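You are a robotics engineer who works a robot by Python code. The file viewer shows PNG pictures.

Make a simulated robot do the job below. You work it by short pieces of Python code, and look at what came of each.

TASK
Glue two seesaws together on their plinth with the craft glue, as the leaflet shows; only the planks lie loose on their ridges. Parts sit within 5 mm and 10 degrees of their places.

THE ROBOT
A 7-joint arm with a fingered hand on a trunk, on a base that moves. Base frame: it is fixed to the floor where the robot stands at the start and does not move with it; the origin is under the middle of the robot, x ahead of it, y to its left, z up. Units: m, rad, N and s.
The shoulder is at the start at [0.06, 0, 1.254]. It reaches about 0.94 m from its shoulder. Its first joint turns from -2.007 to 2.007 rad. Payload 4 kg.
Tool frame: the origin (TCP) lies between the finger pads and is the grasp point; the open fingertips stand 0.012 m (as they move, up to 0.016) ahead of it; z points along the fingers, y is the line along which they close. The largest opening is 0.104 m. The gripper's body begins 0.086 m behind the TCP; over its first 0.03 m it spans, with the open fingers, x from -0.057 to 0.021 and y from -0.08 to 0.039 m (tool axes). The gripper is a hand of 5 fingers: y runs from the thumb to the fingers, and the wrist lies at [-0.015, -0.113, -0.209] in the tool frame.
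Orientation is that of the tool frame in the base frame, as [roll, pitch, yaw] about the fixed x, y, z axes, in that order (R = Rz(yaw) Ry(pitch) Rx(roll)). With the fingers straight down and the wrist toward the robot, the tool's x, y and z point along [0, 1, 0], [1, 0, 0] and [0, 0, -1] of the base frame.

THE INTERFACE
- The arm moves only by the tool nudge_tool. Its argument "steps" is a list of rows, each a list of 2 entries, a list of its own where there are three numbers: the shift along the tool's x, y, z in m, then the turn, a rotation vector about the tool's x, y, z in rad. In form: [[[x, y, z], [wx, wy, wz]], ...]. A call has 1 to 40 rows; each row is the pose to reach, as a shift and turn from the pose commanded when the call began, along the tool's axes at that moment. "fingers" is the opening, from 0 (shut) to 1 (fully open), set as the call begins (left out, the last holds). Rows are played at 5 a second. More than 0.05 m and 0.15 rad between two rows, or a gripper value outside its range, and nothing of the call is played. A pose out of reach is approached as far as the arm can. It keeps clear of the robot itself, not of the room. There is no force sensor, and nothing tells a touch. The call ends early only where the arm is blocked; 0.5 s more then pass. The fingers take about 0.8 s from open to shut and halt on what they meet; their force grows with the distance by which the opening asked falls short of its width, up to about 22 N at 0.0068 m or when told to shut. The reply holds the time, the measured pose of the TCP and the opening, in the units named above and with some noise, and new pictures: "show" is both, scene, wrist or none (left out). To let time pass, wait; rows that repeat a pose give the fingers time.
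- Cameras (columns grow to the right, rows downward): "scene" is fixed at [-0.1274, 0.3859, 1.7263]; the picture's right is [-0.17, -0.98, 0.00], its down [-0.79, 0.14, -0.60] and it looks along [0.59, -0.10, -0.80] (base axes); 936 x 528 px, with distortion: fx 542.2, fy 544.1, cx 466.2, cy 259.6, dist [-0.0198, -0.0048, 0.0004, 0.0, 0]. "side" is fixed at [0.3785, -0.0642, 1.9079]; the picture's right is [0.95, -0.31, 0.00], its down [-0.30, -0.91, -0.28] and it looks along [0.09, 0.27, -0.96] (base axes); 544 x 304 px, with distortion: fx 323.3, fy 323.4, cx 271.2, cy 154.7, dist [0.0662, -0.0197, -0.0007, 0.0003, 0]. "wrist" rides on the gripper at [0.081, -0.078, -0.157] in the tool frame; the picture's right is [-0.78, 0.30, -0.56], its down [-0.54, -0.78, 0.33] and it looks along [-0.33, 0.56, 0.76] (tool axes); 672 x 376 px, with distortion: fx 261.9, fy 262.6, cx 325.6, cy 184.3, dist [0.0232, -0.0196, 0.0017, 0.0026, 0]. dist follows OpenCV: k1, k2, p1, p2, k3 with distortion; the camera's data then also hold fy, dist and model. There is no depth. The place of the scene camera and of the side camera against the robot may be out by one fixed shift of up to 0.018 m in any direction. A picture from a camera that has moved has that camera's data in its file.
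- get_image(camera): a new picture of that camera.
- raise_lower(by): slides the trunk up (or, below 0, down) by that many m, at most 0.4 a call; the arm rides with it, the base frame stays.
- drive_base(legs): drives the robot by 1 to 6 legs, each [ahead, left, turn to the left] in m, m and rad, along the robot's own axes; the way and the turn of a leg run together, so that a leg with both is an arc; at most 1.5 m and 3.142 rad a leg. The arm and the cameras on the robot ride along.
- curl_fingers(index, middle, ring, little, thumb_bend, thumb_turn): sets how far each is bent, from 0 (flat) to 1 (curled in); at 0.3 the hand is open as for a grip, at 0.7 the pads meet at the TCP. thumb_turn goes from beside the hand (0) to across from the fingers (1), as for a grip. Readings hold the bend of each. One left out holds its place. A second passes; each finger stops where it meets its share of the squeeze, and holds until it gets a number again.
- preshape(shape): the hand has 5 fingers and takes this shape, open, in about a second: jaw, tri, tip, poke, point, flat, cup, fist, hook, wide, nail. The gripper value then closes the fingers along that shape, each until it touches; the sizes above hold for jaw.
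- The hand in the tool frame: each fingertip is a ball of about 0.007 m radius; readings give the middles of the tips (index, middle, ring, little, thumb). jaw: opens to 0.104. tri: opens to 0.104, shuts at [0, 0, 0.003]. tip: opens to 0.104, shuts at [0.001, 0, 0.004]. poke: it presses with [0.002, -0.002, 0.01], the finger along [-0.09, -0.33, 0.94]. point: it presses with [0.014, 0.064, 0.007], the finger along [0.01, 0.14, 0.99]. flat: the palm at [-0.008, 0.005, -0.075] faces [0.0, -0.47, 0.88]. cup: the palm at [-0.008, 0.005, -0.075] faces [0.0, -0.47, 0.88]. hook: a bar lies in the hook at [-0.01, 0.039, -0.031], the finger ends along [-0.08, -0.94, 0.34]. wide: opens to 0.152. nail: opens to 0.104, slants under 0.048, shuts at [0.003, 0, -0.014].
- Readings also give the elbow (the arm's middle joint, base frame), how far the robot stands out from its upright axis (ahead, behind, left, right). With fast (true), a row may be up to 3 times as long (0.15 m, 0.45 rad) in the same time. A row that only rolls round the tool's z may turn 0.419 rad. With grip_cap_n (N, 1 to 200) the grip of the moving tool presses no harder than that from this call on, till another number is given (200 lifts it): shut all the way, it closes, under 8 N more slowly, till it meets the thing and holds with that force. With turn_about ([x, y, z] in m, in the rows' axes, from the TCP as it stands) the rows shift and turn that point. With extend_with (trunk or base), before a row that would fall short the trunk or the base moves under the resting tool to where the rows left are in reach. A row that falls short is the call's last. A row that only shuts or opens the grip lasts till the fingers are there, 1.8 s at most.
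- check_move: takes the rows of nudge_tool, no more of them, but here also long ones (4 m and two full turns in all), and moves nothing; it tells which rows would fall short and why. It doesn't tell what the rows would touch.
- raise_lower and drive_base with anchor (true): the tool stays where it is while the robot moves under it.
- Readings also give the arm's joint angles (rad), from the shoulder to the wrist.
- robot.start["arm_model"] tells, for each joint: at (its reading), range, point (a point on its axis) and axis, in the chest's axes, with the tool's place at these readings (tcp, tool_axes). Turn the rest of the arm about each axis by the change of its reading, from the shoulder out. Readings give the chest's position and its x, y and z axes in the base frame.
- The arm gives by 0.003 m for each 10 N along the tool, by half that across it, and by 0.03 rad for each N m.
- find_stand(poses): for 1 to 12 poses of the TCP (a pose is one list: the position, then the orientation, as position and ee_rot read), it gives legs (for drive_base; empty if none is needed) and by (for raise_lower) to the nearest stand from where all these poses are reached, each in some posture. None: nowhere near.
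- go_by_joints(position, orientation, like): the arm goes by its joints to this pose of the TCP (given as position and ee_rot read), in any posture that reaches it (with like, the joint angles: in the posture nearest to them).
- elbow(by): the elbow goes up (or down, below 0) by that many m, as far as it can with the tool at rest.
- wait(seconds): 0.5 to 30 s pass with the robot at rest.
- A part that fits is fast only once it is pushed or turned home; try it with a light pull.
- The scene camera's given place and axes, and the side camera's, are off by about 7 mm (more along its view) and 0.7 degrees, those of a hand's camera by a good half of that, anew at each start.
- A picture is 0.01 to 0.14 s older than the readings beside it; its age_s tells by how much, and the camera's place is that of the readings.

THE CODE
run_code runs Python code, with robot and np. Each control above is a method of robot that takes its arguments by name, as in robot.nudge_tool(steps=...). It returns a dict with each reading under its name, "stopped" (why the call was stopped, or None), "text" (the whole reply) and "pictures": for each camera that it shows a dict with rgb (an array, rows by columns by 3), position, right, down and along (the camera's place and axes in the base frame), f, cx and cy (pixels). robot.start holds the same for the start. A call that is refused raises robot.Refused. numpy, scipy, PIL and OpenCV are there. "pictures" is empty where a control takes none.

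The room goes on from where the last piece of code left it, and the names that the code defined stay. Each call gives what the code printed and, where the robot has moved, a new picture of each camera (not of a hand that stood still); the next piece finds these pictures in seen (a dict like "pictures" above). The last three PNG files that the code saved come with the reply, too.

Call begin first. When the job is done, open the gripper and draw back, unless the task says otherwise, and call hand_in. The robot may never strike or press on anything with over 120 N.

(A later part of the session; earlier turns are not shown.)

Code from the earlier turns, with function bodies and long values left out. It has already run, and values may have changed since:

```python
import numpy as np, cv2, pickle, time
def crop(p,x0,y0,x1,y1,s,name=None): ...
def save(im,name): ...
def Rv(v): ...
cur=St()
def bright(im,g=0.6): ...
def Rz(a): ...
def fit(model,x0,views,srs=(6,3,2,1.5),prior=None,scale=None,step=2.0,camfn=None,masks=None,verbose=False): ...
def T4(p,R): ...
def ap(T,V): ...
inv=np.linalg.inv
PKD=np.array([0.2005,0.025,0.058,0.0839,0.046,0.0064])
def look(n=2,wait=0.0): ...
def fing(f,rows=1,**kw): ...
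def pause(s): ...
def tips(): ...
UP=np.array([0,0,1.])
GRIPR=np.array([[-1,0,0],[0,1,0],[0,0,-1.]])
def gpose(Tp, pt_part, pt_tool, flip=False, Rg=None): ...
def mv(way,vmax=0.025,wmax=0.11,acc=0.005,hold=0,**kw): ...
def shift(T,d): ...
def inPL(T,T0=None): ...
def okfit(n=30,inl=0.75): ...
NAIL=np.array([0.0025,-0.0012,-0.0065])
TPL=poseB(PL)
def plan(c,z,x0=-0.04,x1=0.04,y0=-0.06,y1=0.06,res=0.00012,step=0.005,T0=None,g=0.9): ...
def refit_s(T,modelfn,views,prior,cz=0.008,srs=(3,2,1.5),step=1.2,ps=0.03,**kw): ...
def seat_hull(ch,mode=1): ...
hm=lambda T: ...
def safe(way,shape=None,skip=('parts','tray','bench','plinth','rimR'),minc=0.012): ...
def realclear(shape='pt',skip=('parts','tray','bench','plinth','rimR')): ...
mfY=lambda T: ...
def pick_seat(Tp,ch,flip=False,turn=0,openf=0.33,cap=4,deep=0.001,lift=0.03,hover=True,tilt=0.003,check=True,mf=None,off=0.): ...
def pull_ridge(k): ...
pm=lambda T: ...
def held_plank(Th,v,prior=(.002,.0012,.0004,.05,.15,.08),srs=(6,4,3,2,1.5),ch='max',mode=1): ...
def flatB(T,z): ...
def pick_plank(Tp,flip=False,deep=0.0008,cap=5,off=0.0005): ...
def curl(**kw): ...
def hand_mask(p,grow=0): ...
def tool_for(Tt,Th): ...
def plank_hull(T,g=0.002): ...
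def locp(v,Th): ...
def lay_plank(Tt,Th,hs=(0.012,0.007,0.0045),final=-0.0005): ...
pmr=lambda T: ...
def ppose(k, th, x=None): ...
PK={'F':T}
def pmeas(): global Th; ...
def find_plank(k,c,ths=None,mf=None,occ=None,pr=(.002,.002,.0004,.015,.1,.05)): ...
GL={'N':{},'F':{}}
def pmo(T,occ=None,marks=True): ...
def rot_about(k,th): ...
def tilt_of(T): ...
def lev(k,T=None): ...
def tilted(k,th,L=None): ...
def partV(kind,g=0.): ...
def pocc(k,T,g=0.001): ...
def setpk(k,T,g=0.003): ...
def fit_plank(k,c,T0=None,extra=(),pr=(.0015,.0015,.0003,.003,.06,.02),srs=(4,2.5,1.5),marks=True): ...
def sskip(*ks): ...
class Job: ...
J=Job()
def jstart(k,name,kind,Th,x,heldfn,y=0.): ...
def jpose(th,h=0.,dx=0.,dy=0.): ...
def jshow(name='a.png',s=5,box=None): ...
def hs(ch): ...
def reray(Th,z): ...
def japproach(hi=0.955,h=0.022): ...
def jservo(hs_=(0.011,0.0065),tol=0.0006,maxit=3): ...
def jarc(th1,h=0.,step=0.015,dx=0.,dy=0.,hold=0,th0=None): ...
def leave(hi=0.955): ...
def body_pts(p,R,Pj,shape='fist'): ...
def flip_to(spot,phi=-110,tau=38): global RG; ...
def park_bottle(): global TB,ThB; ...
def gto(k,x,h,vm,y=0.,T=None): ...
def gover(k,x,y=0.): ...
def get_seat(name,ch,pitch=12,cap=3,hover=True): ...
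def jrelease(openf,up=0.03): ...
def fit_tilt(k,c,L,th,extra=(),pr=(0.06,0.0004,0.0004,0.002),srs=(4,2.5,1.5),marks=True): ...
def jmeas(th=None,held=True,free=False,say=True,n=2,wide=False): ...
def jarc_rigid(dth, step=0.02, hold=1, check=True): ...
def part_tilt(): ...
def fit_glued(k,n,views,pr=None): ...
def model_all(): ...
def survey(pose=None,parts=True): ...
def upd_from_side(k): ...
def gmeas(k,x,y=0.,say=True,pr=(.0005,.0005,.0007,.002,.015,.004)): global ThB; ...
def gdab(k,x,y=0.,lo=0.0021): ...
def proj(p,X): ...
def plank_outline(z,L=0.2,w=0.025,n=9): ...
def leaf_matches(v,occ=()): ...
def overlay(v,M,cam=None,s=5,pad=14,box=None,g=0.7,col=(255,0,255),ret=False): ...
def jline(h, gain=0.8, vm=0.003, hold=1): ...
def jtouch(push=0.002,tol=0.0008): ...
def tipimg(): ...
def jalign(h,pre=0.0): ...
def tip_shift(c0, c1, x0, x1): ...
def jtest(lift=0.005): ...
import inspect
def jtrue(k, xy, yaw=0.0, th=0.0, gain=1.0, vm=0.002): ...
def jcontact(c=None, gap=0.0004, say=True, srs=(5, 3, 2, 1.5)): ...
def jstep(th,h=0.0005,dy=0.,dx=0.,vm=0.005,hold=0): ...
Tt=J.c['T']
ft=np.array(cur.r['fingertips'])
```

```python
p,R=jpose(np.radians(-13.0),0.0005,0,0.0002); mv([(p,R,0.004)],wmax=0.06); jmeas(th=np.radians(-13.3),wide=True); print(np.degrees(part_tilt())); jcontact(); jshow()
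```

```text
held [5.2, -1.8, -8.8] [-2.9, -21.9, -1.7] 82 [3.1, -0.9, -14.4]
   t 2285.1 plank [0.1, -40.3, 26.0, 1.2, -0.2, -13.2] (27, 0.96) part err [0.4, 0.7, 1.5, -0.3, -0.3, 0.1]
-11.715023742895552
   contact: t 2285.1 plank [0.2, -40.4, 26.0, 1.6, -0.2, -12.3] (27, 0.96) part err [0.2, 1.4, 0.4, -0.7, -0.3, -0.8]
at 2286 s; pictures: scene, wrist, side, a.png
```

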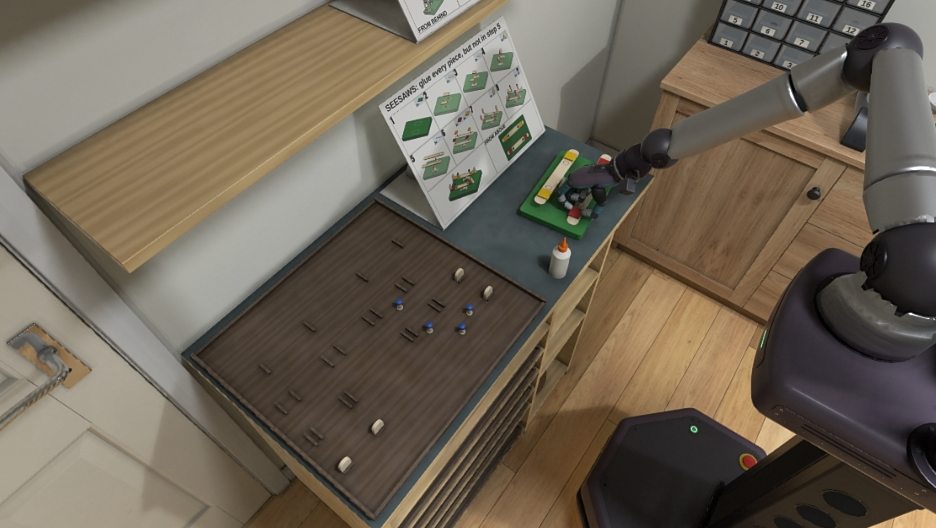

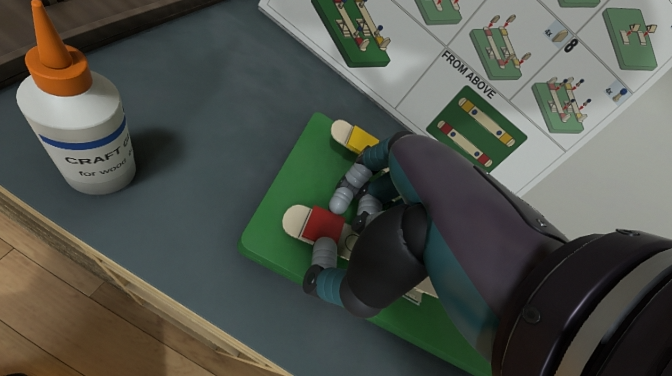

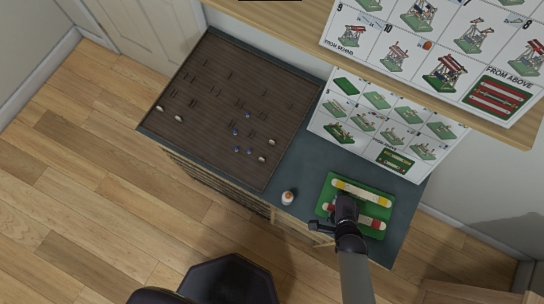

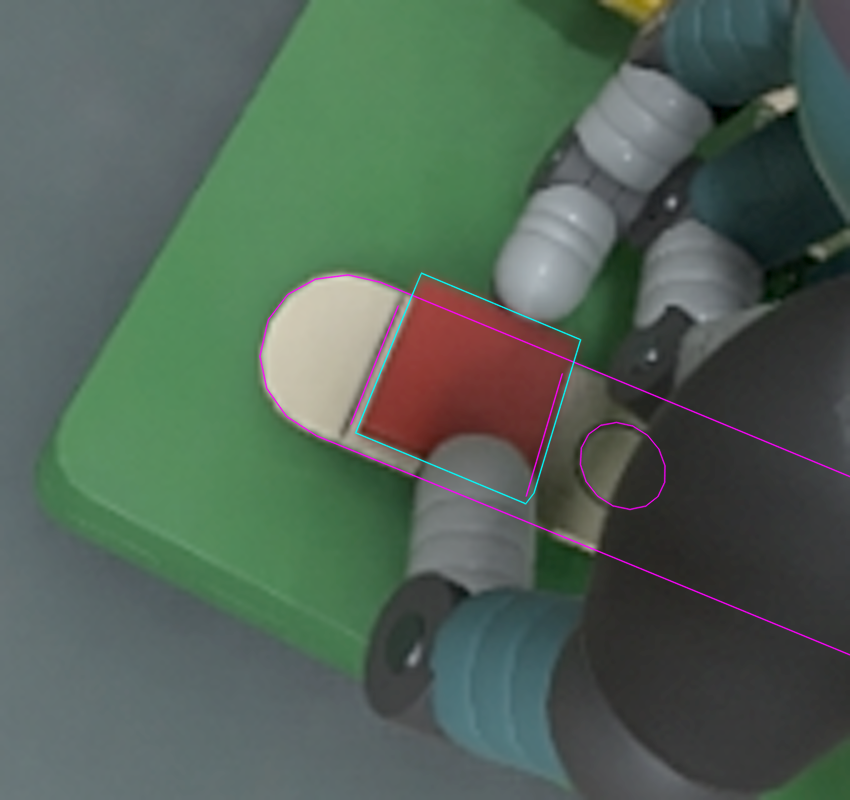

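```python
T=PK['N']; mv([(cur.p+T[:3,:3]@np.array([0,-0.0009,-0.0030]),None,0.002)],hold=2); jmeas(th=np.radians(-13.7)); print(np.round(cur.dev*1000,1), tips(), np.degrees(part_tilt())); J.t0=cur.t
jshow()
```

```text
held [4.9, -1.5, -8.9] [-2.7, -22.5, -0.6] 78 [2.4, -1.8, -14.6]
   t 2290.0 plank [0.1, -40.5, 26.0, 1.6, -0.2, -12.6] (27, 0.93) part err [-0.4, 1.2, -0.5, 0.2, 0.1, -1.1]
[-1.  -0.5  1.2] [[3.5, 16.2, -13.8], [1.4, -19.8, -15.3]] -12.687544032206285
at 2291 s; pictures: scene, wrist, side, a.png
```

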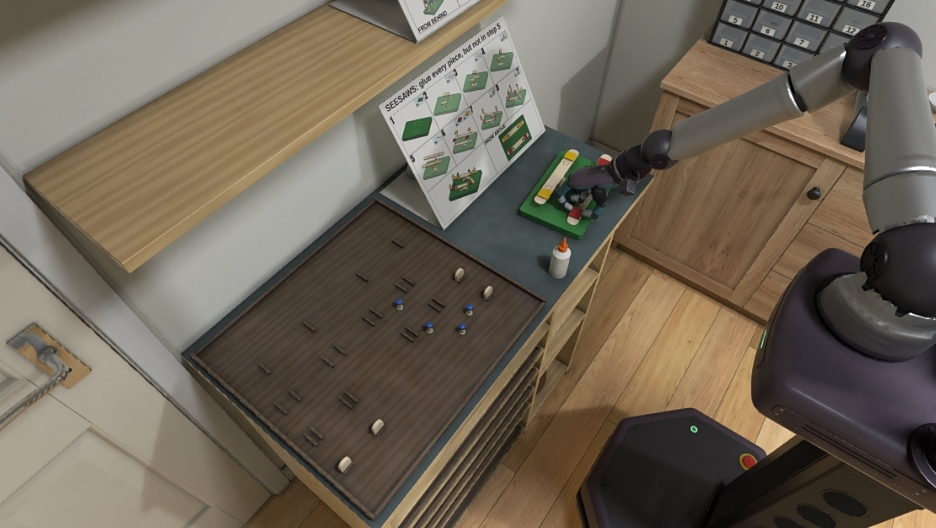

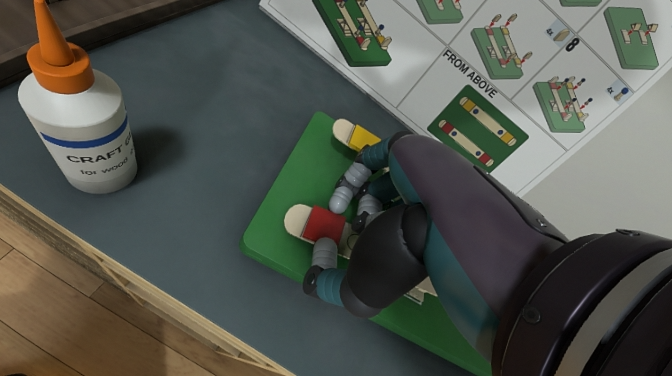

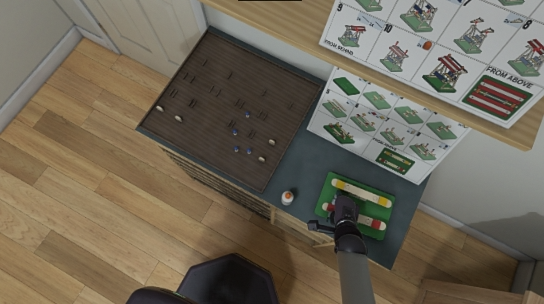

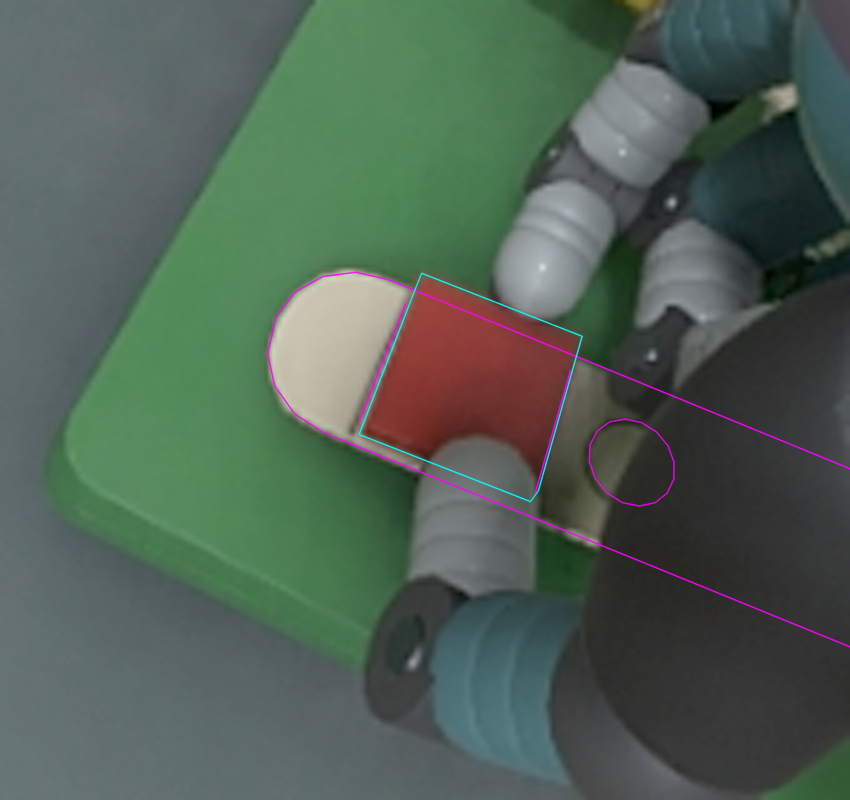

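```python
pause(10); jmeas(th=np.radians(-13.2)); ca=J.c; im1=tipimg()
n=PK['N'][:3,2]; mv([(cur.p+n*0.002,None,0.002)],hold=1)
jarc_rigid(0.11,step=0.025,hold=0); jmeas(th=part_tilt(),wide=True); jcontact()
jarc_rigid(-J.th,step=0.025,hold=1); jmeas(th=part_tilt(),wide=True); jcontact()
save(np.hstack([im1,tipimg()]),'a.png')
```

```text
held [4.7, -1.3, -8.9] [-2.9, -22.2, -0.7] 79 [2.2, -1.5, -14.2]
   t 2304.2 plank [0.3, -40.5, 26.0, 1.6, -0.2, -12.4] (26, 0.96) part err [-0.7, 1.1, -0.7, 0.2, -0.1, -0.9]
clear {'sF_plank': 0.02, 'sF_Y1': 0.017, 'sF_Y2': 0.076} err 0.0001 jm [0.65 1.13 1.53 1.04 1.55 1.68 2.92] q [ 1.31  1.58  1.04  1.59 -1.23  0.33 -0.06]
held [5.0, -1.5, -8.7] [-3.1, -22.8, -1.8] 77 [3.4, -1.1, -14.0]
   t 2308.8 plank [0.7, -40.5, 26.1, 1.6, -0.1, -6.8] (26, 1.0) part err [-0.5, 0.7, -0.2, -0.7, -0.5, -1.0]
   contact: t 2308.8 plank [0.7, -40.5, 26.1, 1.4, -0.1, -7.2] (27, 0.96) part err [-0.4, 0.4, 0.4, -0.5, -0.5, -0.5]
clear {'sF_plank': 0.023, 'sF_Y1': 0.019, 'sF_Y2': 0.07} err 0.0001 jm [0.59 1.01 1.41 1.09 1.69 1.53 2.76] q [ 1.37  1.69  1.16  1.52 -1.09  0.48 -0.25]
held [5.2, -2.0, -8.7] [-1.1, -24.0, -3.1] 77 [2.8, -1.6, -14.4]
   t 2313.3 plank [0.7, -40.8, 26.1, 1.4, -0.0, -1.2] (27, 0.78) part err [-0.4, -0.3, 0.7, -2.1, 1.1, -0.6]
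   contact: t 2313.3 plank [0.7, -40.7, 26.1, 1.7, -0.0, -0.9] (26, 0.77) part err [-0.4, -0.1, 0.4, -2.4, 1.1, -0.9]
at 2315 s; pictures: scene, wrist, side, a.png
```

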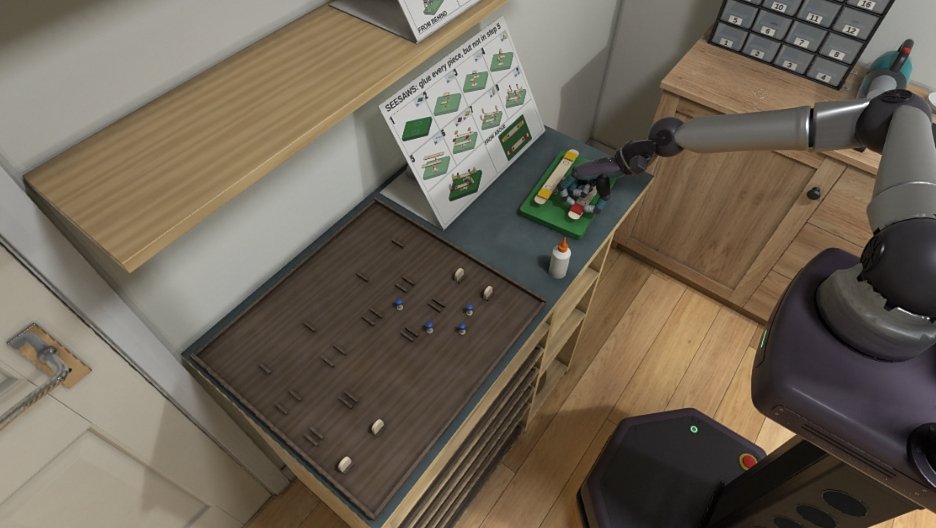

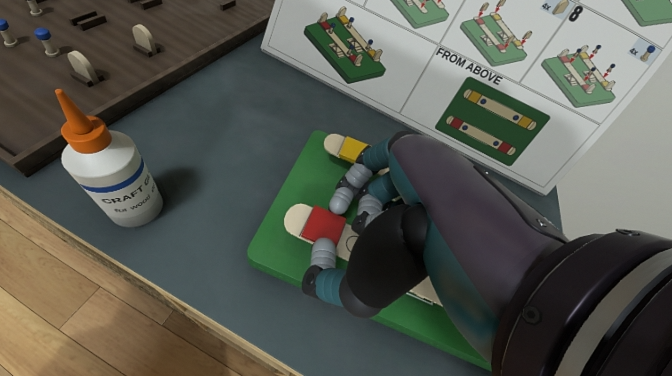

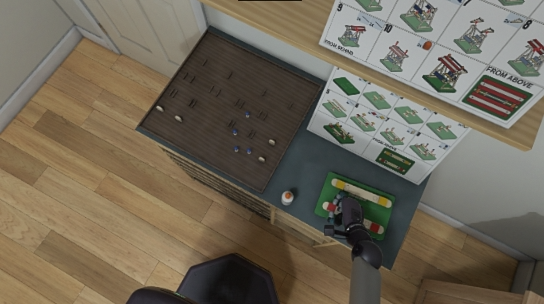

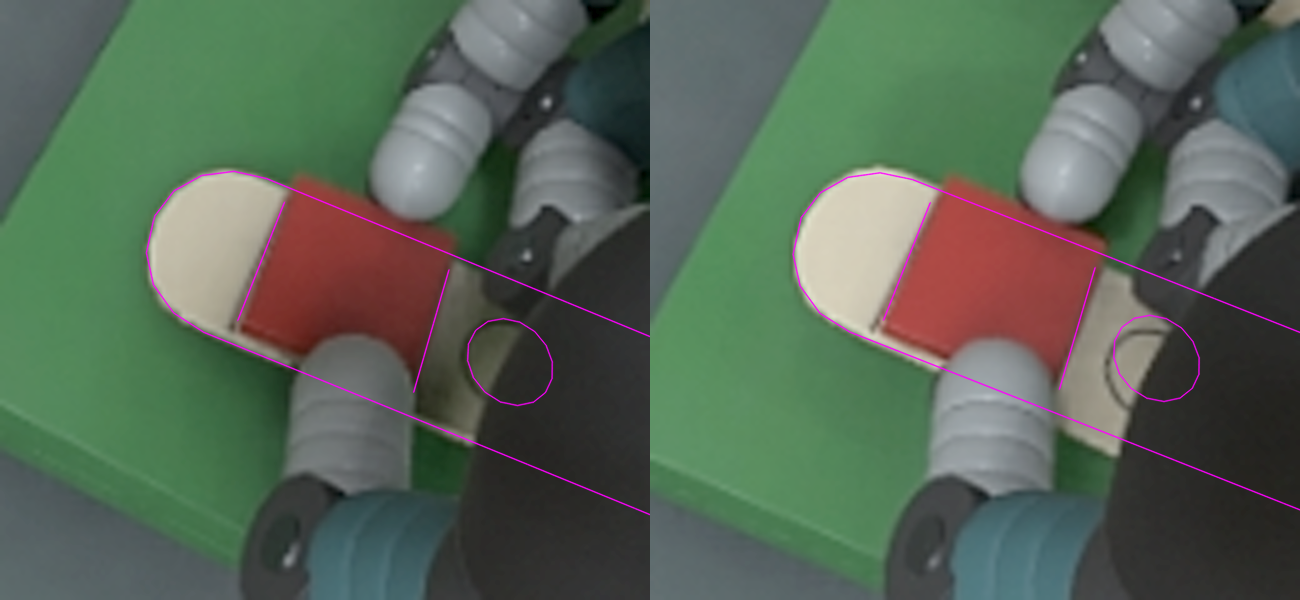

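```python
def jrigid(c=None,say=True,rel=None):
    # plank taken as fixed to the held part: start from the part's pose, refine with the picture
    k=J.k; c=c or J.c; Tp=c['T']@J.Th; hull=ap(Tp,partV(J.kind,0.0015)); T0=Tp@inv(rel if rel is not None else J.rel); L=lev(k,T0); th=part_tilt()
    for it in range(2):
        T=fit_tilt(k,c,L,th,[hull],pr=(0.004,0.003,0.004,0.06),srs=(5,3,2,1.5)); th=tilt_of(T); L=lev(k,T)
    J.n=(fit.n,round(fit.inl,2)); setpk(k,T); J.th=th; J.L=L; J.e=inv(T@J.rel)@Tp; J.err=inPL(Tp,T@J.rel)
    if say: print('   rigid: t %.1f'%cur.t,'plank',inPL(T),J.n,'part err',J.err)
jrigid(); im1=tipimg(); save(im1,'a.png')
```

```text
rigid: t 2313.3 plank [0.8, -43.8, 26.1, -0.1, 0.0, -0.5] (26, 0.77) part err [-0.5, 0.7, -0.1, -0.5, 1.1, -1.3]
at 2315 s; pictures: a.png
```

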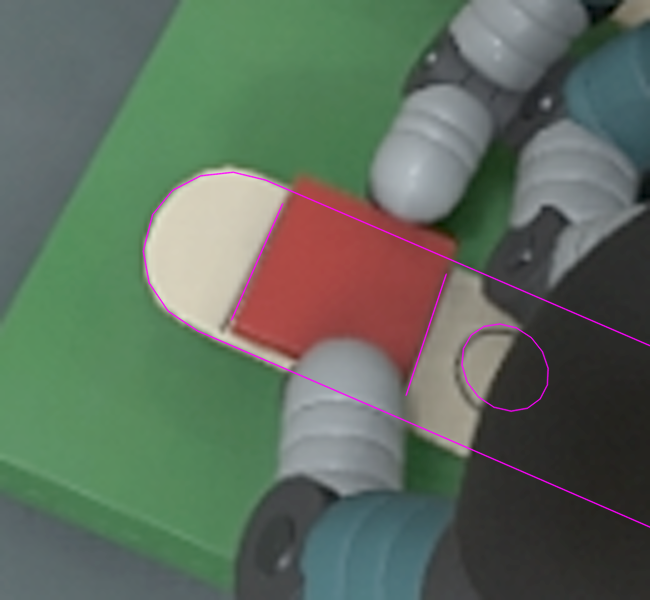

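```python
c=J.c; M=pmo(PK['N'])
a=overlay(c,M,s=4,box=(260,180,500,350))
sd=seen['side']; b=cv2.resize(sd['rgb'][170:245,305:405],None,fx=9,fy=9,interpolation=cv2.INTER_CUBIC)
save(a,'a.png'); save(b,'b.png')
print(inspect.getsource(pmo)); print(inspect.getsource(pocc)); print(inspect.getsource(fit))
```

```text
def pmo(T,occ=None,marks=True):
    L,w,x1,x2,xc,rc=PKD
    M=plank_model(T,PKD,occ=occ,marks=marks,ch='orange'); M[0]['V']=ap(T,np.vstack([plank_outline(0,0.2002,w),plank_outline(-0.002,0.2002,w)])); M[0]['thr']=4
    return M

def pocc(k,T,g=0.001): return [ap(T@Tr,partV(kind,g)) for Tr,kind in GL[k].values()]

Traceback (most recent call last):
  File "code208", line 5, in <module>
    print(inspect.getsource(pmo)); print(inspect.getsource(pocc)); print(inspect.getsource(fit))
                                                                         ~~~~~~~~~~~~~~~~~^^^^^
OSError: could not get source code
at 2315 s; pictures: a.png, b.png
```

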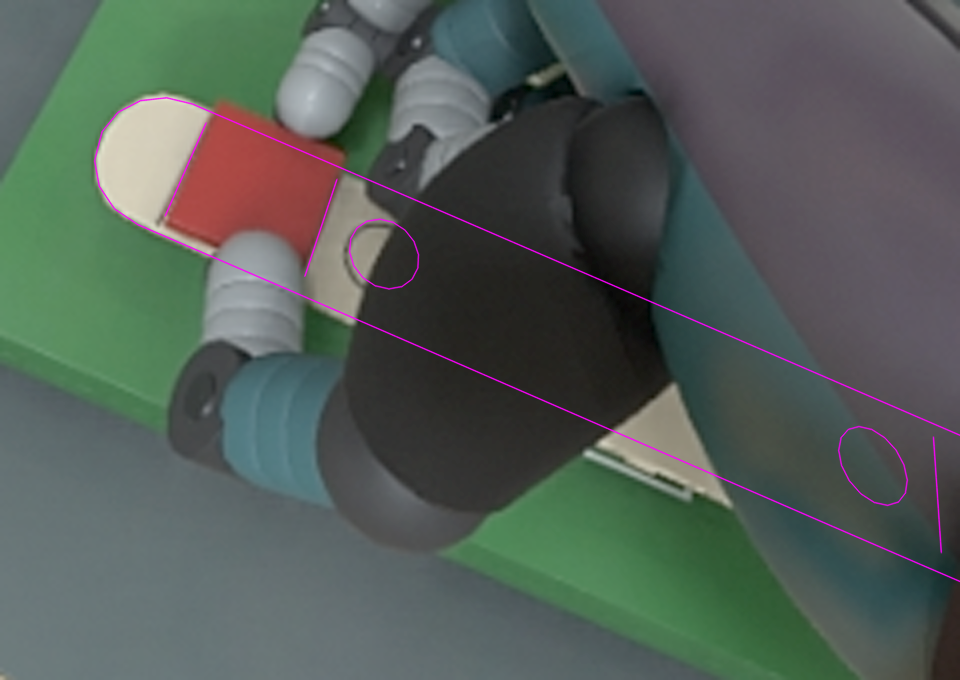

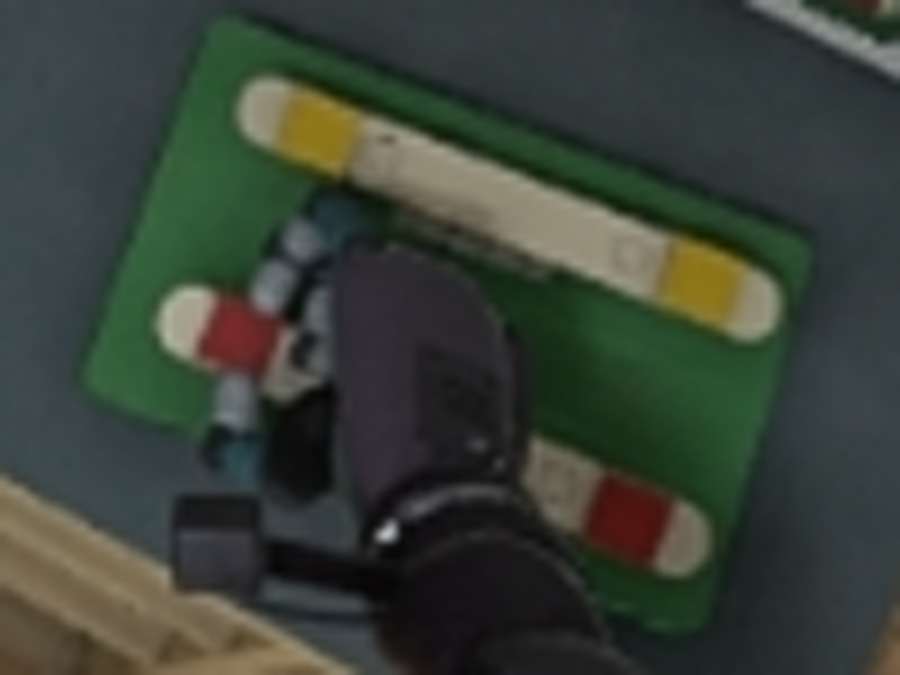

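```python
def backp(c,uv,T0,z):
    K=np.array([[c['f'],0,c['cx']],[0,c.get('fy',c['f']),c['cy']],[0,0,1]]); x=cv2.undistortPoints(np.array(uv,float).reshape(-1,1,2),K,np.array(c['dist'],float)).reshape(-1,2)
    d=np.array(c['along'])+x[:,:1]*np.array(c['right'])+x[:,1:]*np.array(c['down']); o=ap(inv(T0),[c['position']])[0]; d=d@T0[:3,:3]; return o+d*((z-o[2])/d[:,2:3])
pts=np.array([[600,447],[730,503],[352,322],[210,252],[160,95]])/4+[260,180]-0.5
print(np.round(backp(c,pts,TPL,0.0241)*1000,1)); print(np.round(proj(c,ap(TPL,backp(c,pts,TPL,0.0241)))-pts,2)); print(PKD)
im=plan(c,0.025,-0.11,0.11,-0.07,0.07,T0=TPL) if False else None
```

```text
[[ -1.2 -59.8  24.1]
 [ 22.3 -59.7  24.1]
 [-47.  -57.1  24.1]
 [-73.7 -55.8  24.1]
 [-92.9 -31.4  24.1]]
[[-0. -0.]
 [-0. -0.]
 [-0. -0.]
 [ 0. -0.]
 [ 0.  0.]]
[0.2005 0.025  0.058  0.0839 0.046  0.0064]
at 2315 s; pictures: none, as the robot has not moved
```

```python
setpk('N',shift(TPL,[0.0008,-0.047,0.0261])@T4([0,0,0],Rz(-3.0)))
def jtrue(k,xy,yaw=0.,th=0.,gain=1.0,vm=0.002,dz=0.):
    Tw=rot_about(k,th)@shift(TPL,[xy[0]/1000,xy[1]/1000,0.0261+dz])@T4([0,0,0],Rz(yaw)); Tn=PK[k]
    x=inPL(Tn); dyaw=yaw-x[3]; Pp=ap(Tn@J.rel,[[0,0,0]])[0]; Pw=ap(Tw@J.rel,[[0,0,0]])[0]
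    Rw=Rv(TPL[:3,2]*np.radians(dyaw)*gain)@Rv(TPL[:3,1]*(th-tilt_of(Tn))*gain)
    T=T4(Pp+(Pw-Pp)*gain-Rw@Pp,Rw)@T4(cur.p,cur.R); way=[(T[:3,3],T[:3,:3],vm)]; safe(way,skip=sskip(k),minc=0.0); mv(way,hold=1,wmax=0.02); J.L=shift(TPL,[xy[0]/1000,xy[1]/1000,0.0261]); setpk(k,Tw); return jmeas(th=th,wide=True)
c=jtrue('N',(2.0,-37.0)); jrigid()
a=overlay(c,pmo(PK['N']),s=4,box=(260,180,500,350)); save(a,'a.png')
```

```text
clear {'sF_plank': 0.021, 'sF_Y1': 0.017, 'sF_Y2': 0.066} err 0.0001 jm [0.59 0.98 1.37 1.14 1.78 1.46 2.67] q [ 1.35  1.72  1.19  1.47 -1.06  0.55 -0.33]
held [5.2, -1.9, -8.8] [-2.5, -23.6, -0.3] 86 [2.8, -0.9, -14.3]
   t 2324.6 plank [2.5, -37.1, 26.1, 0.0, 0.0, -0.5] (26, 0.96) part err [-0.5, 1.8, 0.9, 5.3, 0.4, -0.9]
   rigid: t 2324.6 plank [2.4, -30.1, 26.1, 5.0, 0.0, 0.3] (26, 1.0) part err [-0.7, 1.0, -0.1, 0.3, 0.3, -1.7]
at 2326 s; pictures: scene, wrist, side, a.png
```

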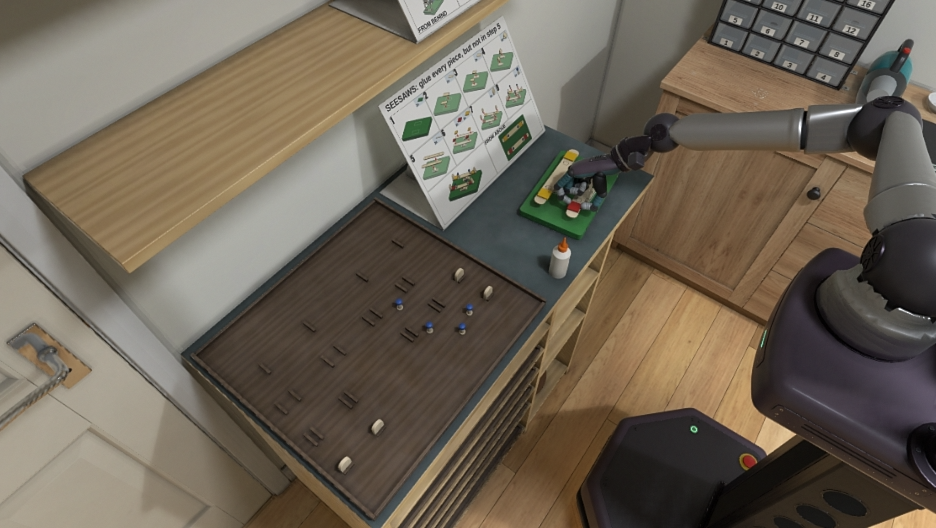

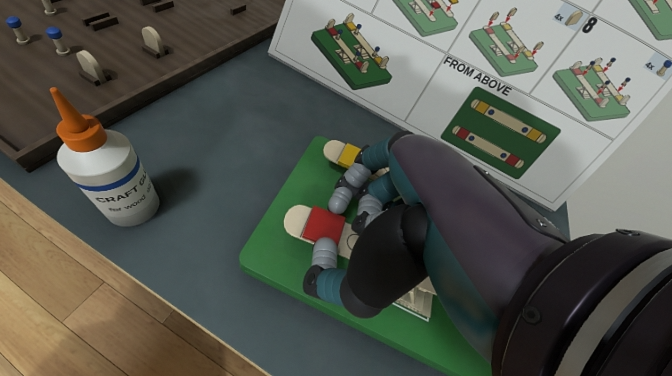

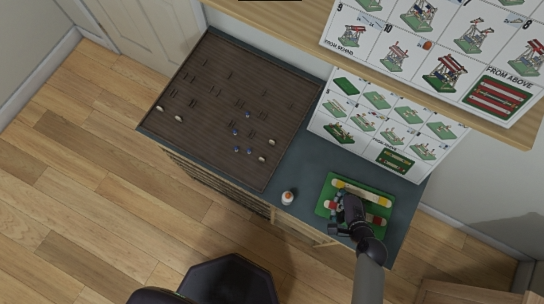

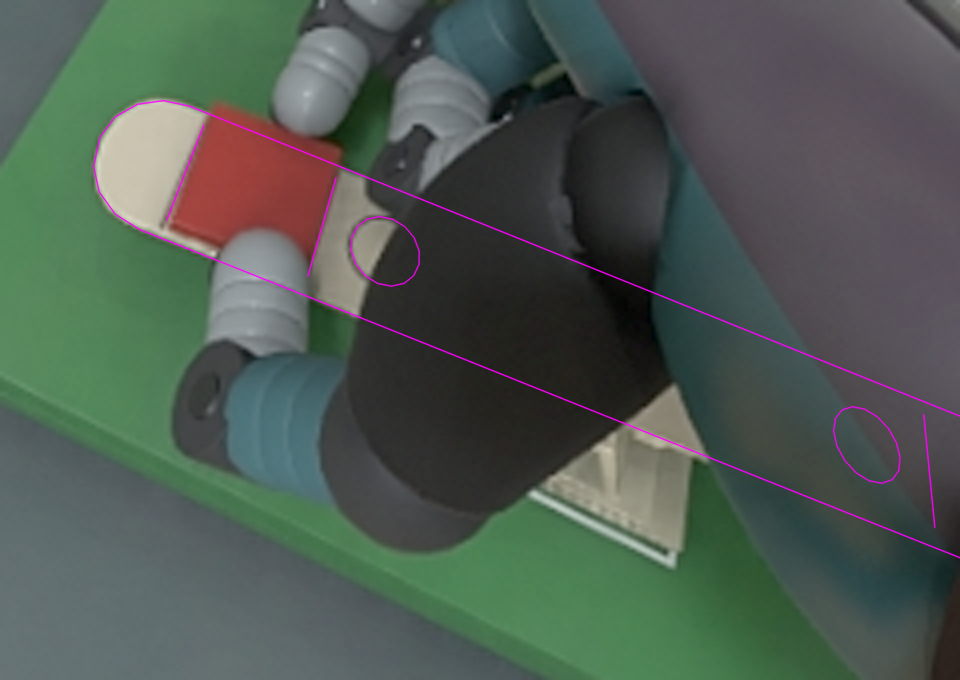

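```python
for i in range(3):
    x=inPL(PK['N'])
    if abs(x[1]+37)<2 and abs(x[3])<1.5: break
    c=jtrue('N',(2.0,-37.0),gain=0.45); jrigid()
a=overlay(c,pmo(PK['N']),s=4,box=(260,180,500,350)); save(a,'a.png')
```

```text
clear {'sF_plank': 0.021, 'sF_Y1': 0.017, 'sF_Y2': 0.066} err 0.0 jm [0.61 1.01 1.4  1.16 1.79 1.51 2.73] q [ 1.35  1.7   1.17  1.49 -1.07  0.5  -0.27]
held [5.1, -2.0, -8.8] [-1.8, -23.8, -1.9] 86 [3.2, -0.7, -14.2]
   t 2334.6 plank [2.3, -37.1, 26.1, 0.0, 0.0, -0.5] (26, 0.96) part err [-0.5, 0.8, 0.4, 1.6, 0.8, -1.2]
   rigid: t 2334.6 plank [2.5, -35.0, 26.1, 1.7, -0.0, -0.1] (27, 0.93) part err [-0.7, 0.8, -0.1, -0.1, 0.8, -1.6]
clear {'sF_plank': 0.021, 'sF_Y1': 0.017, 'sF_Y2': 0.066} err 0.0001 jm [0.61 1.01 1.41 1.15 1.79 1.52 2.74] q [ 1.35  1.69  1.16  1.5  -1.07  0.48 -0.26]
held [5.5, -1.6, -8.6] [-3.1, -23.3, -1.7] 76 [3.0, -1.1, -13.8]
   t 2340.1 plank [1.8, -37.2, 26.1, 0.0, 0.0, -0.2] (25, 0.96) part err [-0.6, 1.0, 0.1, 1.1, -0.5, -1.0]
   rigid: t 2340.1 plank [1.8, -35.5, 26.1, 1.1, -0.0, -0.1] (26, 0.96) part err [-0.6, 0.8, -0.0, -0.0, -0.5, -1.1]
at 2341 s; pictures: scene, wrist, side, a.png
```

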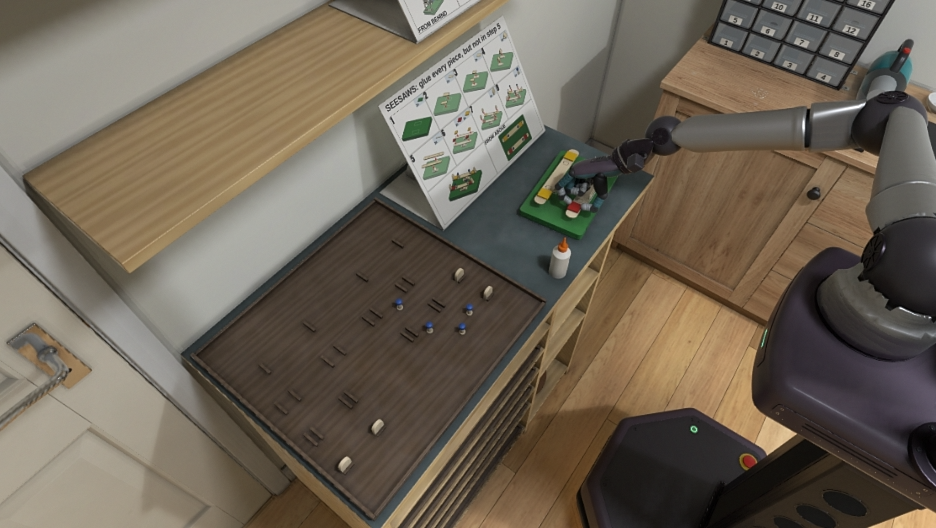

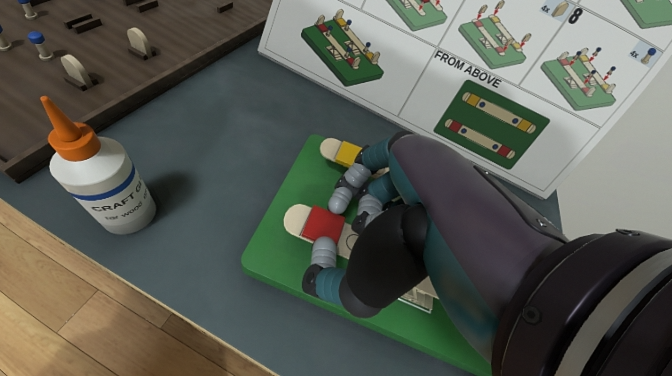

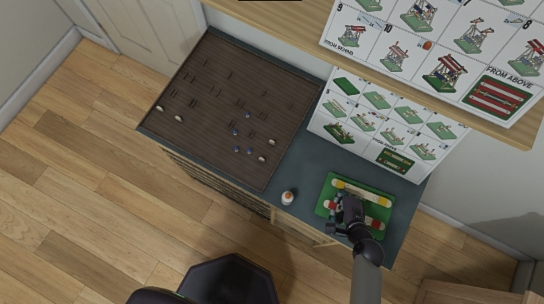

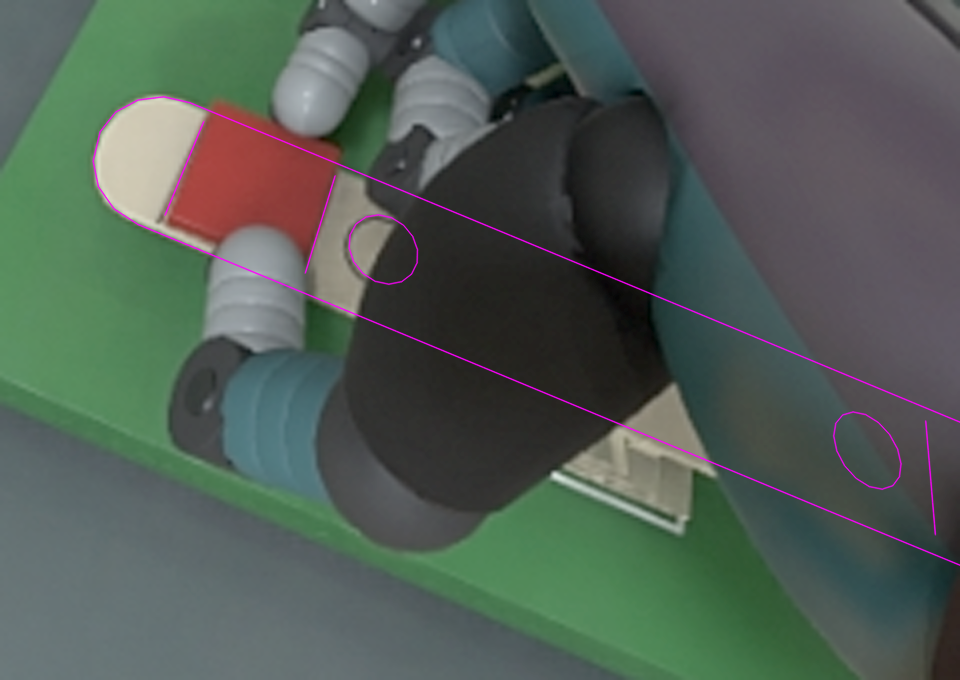

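```python
v=jrelease(0.36); c=survey()
for k in 'NF':
    for n in GL[k]: fit_glued(k,n,[c])
save(overlay(c,model_all(),s=4),'a.png')
```

```text
clear {'sF_plank': 0.068, 'sF_Y1': 0.064, 'sN_plank': 0.058, 'sN_R1': 0.054} err 0.0 jm [0.57 1.13 1.33 1.05 1.67 1.45 2.82] q [ 1.19  1.41  1.12  1.31 -1.19  0.55 -0.14]
fix [-0.8  0.6 -0.1]
N [1.7, -36.4, 26.7, 0.5, 0.0, -0.0] 263 0.88
F [2.0, 38.3, 26.6, -0.7, 0.2, -0.0] 193 1.0
   R2 [71.5, -1.2, 4.0, -0.7, -0.2, 3.4] 96 1.0
   R1 [-71.0, 1.0, 4.0, 1.8, -0.8, -1.5] 138 1.0
   Y1 [-70.6, -1.8, 4.0, 0.6, 0.7, -1.4] 99 1.0
   Y2 [71.4, 0.0, 4.0, 0.9, 1.0, 1.3] 70 1.0
at 2351 s; pictures: scene, wrist, side, a.png
```

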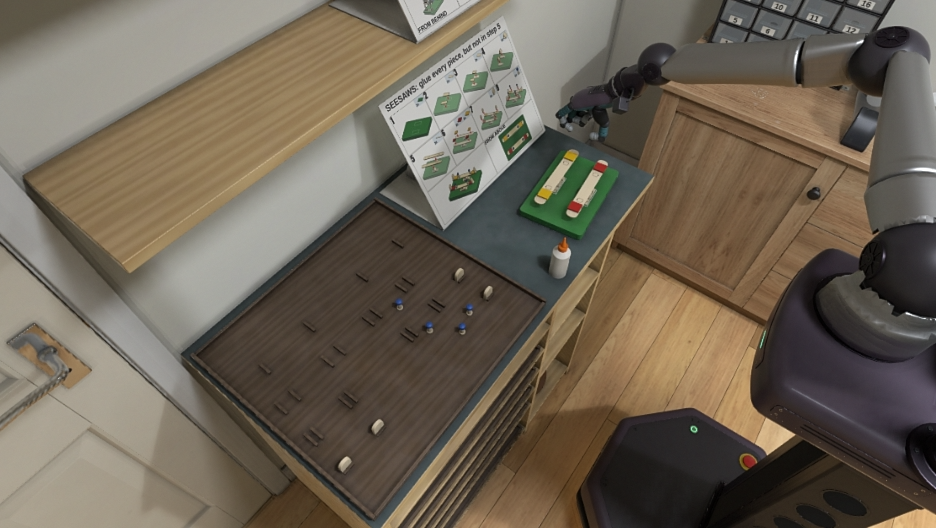

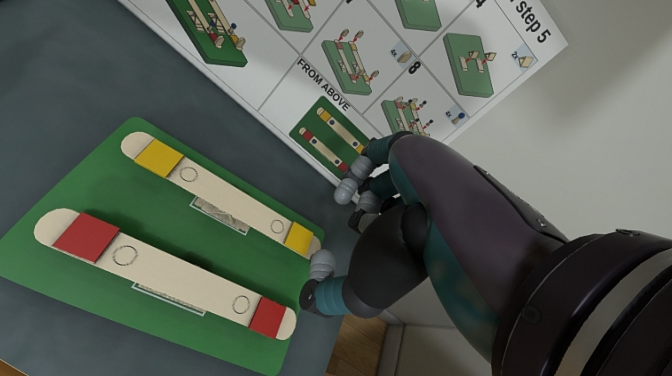

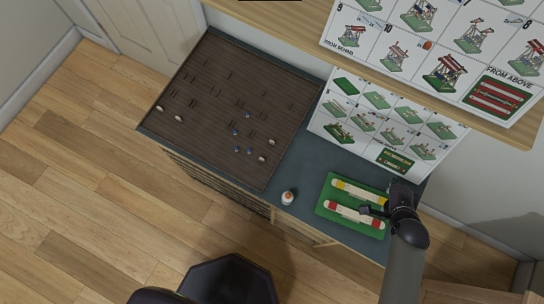

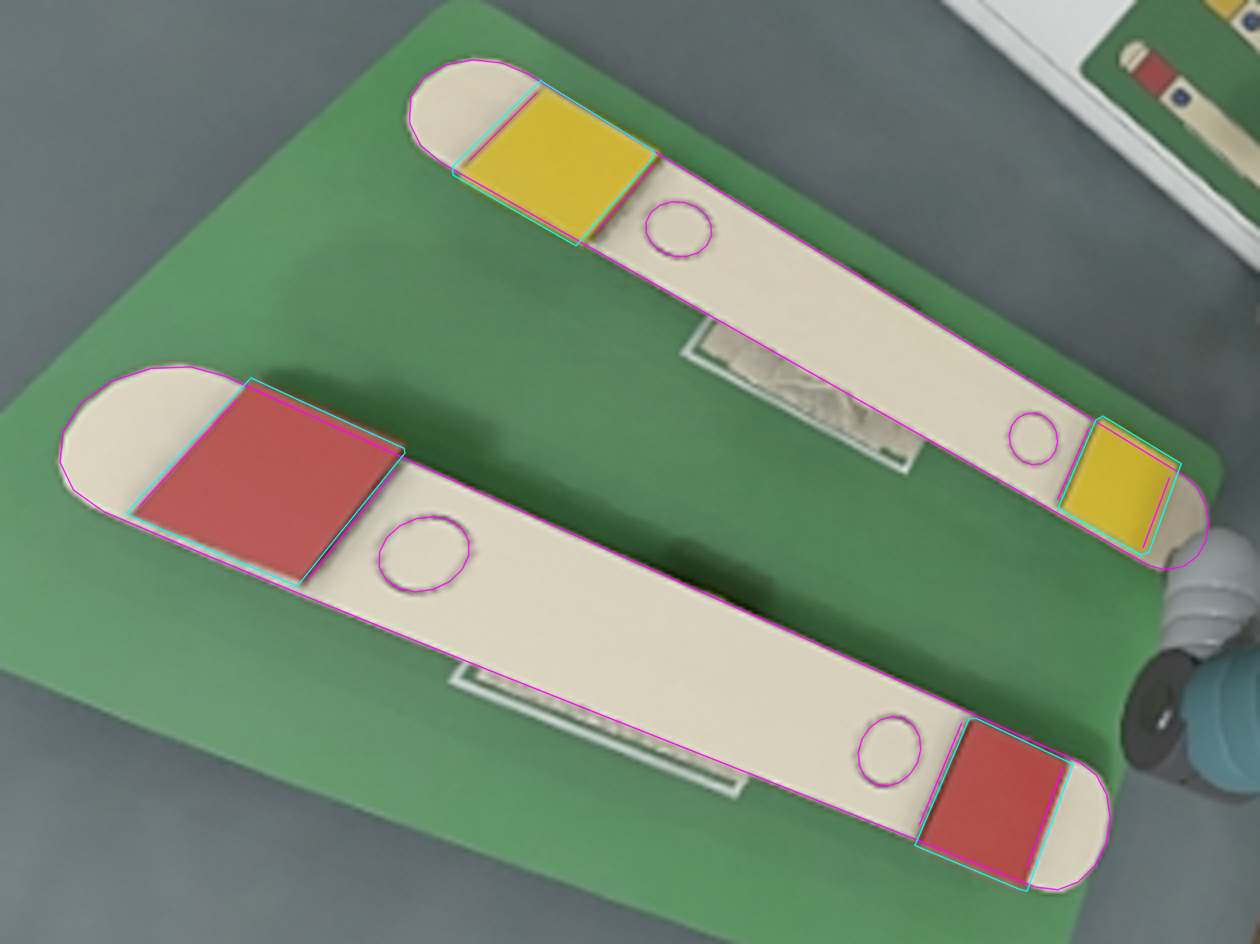

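```python
def grab_seat(k,name,ch,dz=0.0010,cap=4,openf=0.33):
    Rg=GRIPR; pose=lambda T:gpose(T,[-0.0005,0,-0.004+dz],NAIL,False,Rg); Tp=PK[k]@GL[k][name][0]; mf=seat_hull(ch)
    p,R=pose(Tp); way=[(np.r_[cur.p[:2],max(cur.p[2]+0.001,0.95)],None),(np.r_[p[:2],0.95],R),(p+UP*0.02,R,0.015)]; safe(way+[(p,R)],'pn',skip=sskip(k),minc=0.003)
    mv(way,fingers=openf,vmax=0.03); v=look()
    Tp=refit_s(Tp,mf,[v],[.003,.003,.0002,.002,.002,.05],cz=-0.002,srs=(4,3,2,1.5)); okfit(); print('hover',inPL(Tp),fit.n,round(fit.med,2)); p,R=pose(Tp)
    mv([(p+UP*0.007,R,0.007)]); v=look(); Tp=refit_s(Tp,mf,[v],[.002,.002,.0002,.002,.002,.02],cz=-0.002); okfit(25); p,R=pose(Tp)
    mv([(p,R,0.003)],hold=1); v=look(); print('down',np.round(cur.dev*1000,1)); grab_seat.v=v; return inv(v['T'])@Tp
Th=grab_seat('F','Y1','yel'); save(overlay(grab_seat.v,pmo(PK['F']),s=5,box=(230,150,400,310)),'a.png'); print(np.round(Th[:3,3]*1000,1))
```

```text
clear {'bottle': 0.07, 'sN_plank': 0.014, 'sN_R1': 0.011} err 0.0001 jm [0.76 1.31 1.44 1.09 1.06 1.45 2.13] q [ 0.86  1.3   0.71  1.48 -1.8   0.2   0.87]
hover [-67.3, 37.3, 30.6, 0.9, 0.2, -0.0] 78 0.18
down [-0.1 -0.4 -1.8]
[ 2.2 -0.3 -9.9]
at 2356 s; pictures: scene, wrist, side, a.png
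```

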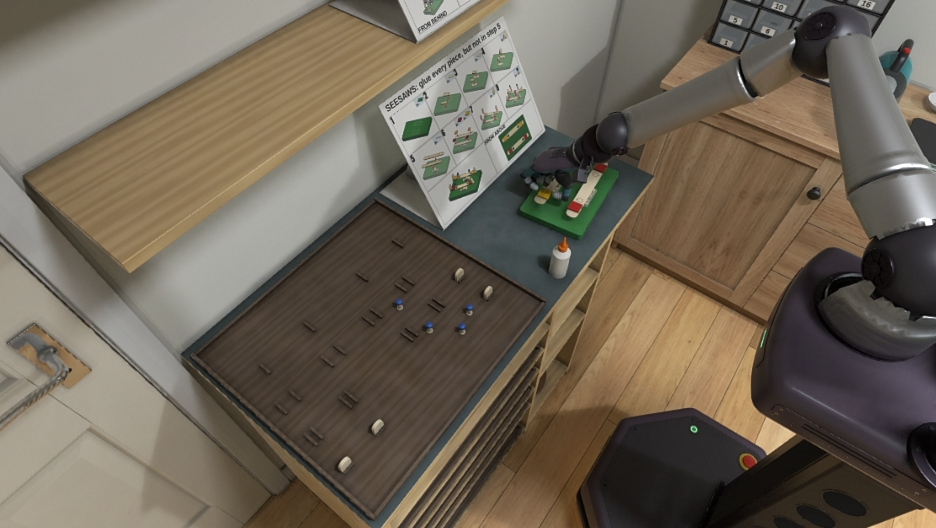

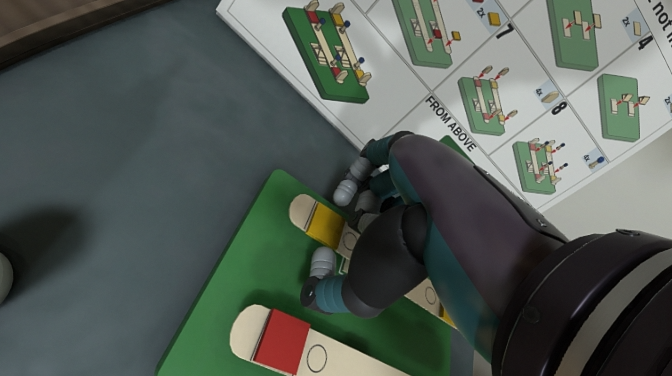

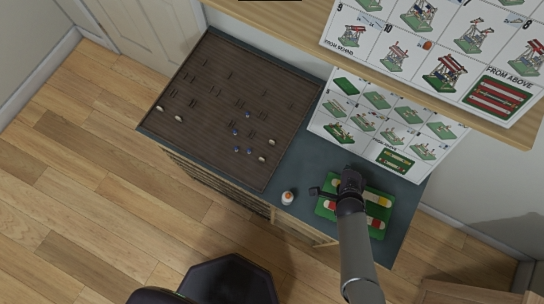

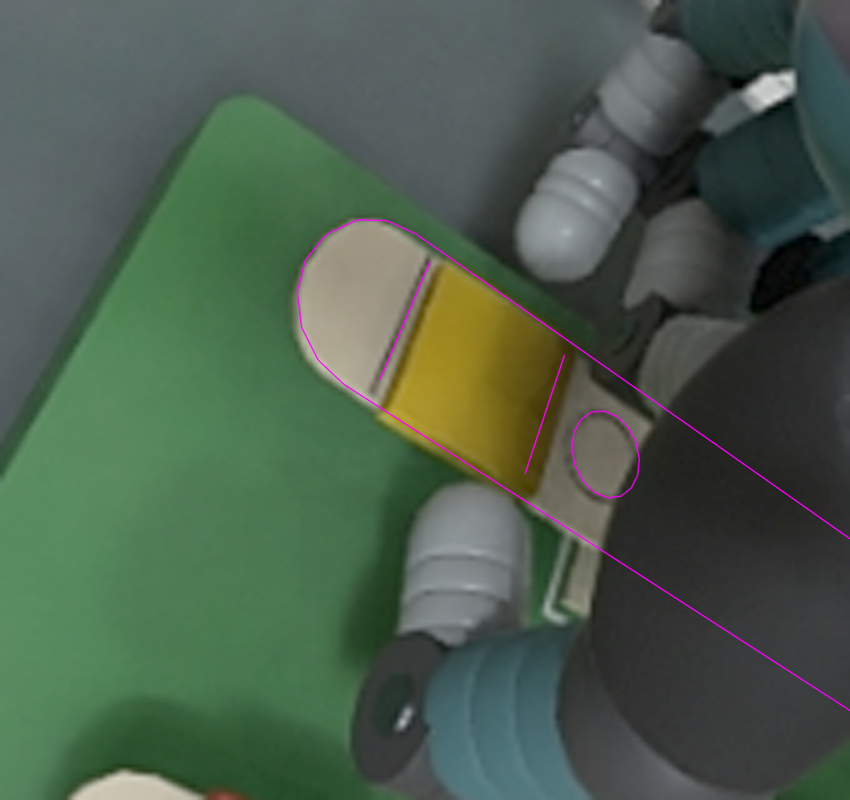

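```python
mv([(cur.p+UP*0.0012,None,0.002)],hold=2); v0=look(); print(np.round((inv(v0['T'])@(grab_seat.v['T']@Th))[:3,3]*1000,1))
fing(0,grip_cap_n=3); v1=look(); print(cur.w,tips())
b=(270,170,390,280); save(np.hstack([bright(crop(x,*b,5),0.7) for x in (v0,v1)]),'a.png')
```

```text
[ 2.   0.3 -9.3]
0.0199 [[3.2, 16.0, -13.1], [1.7, -19.7, -15.3]]
at 2359 s; pictures: scene, wrist, side, a.png
```

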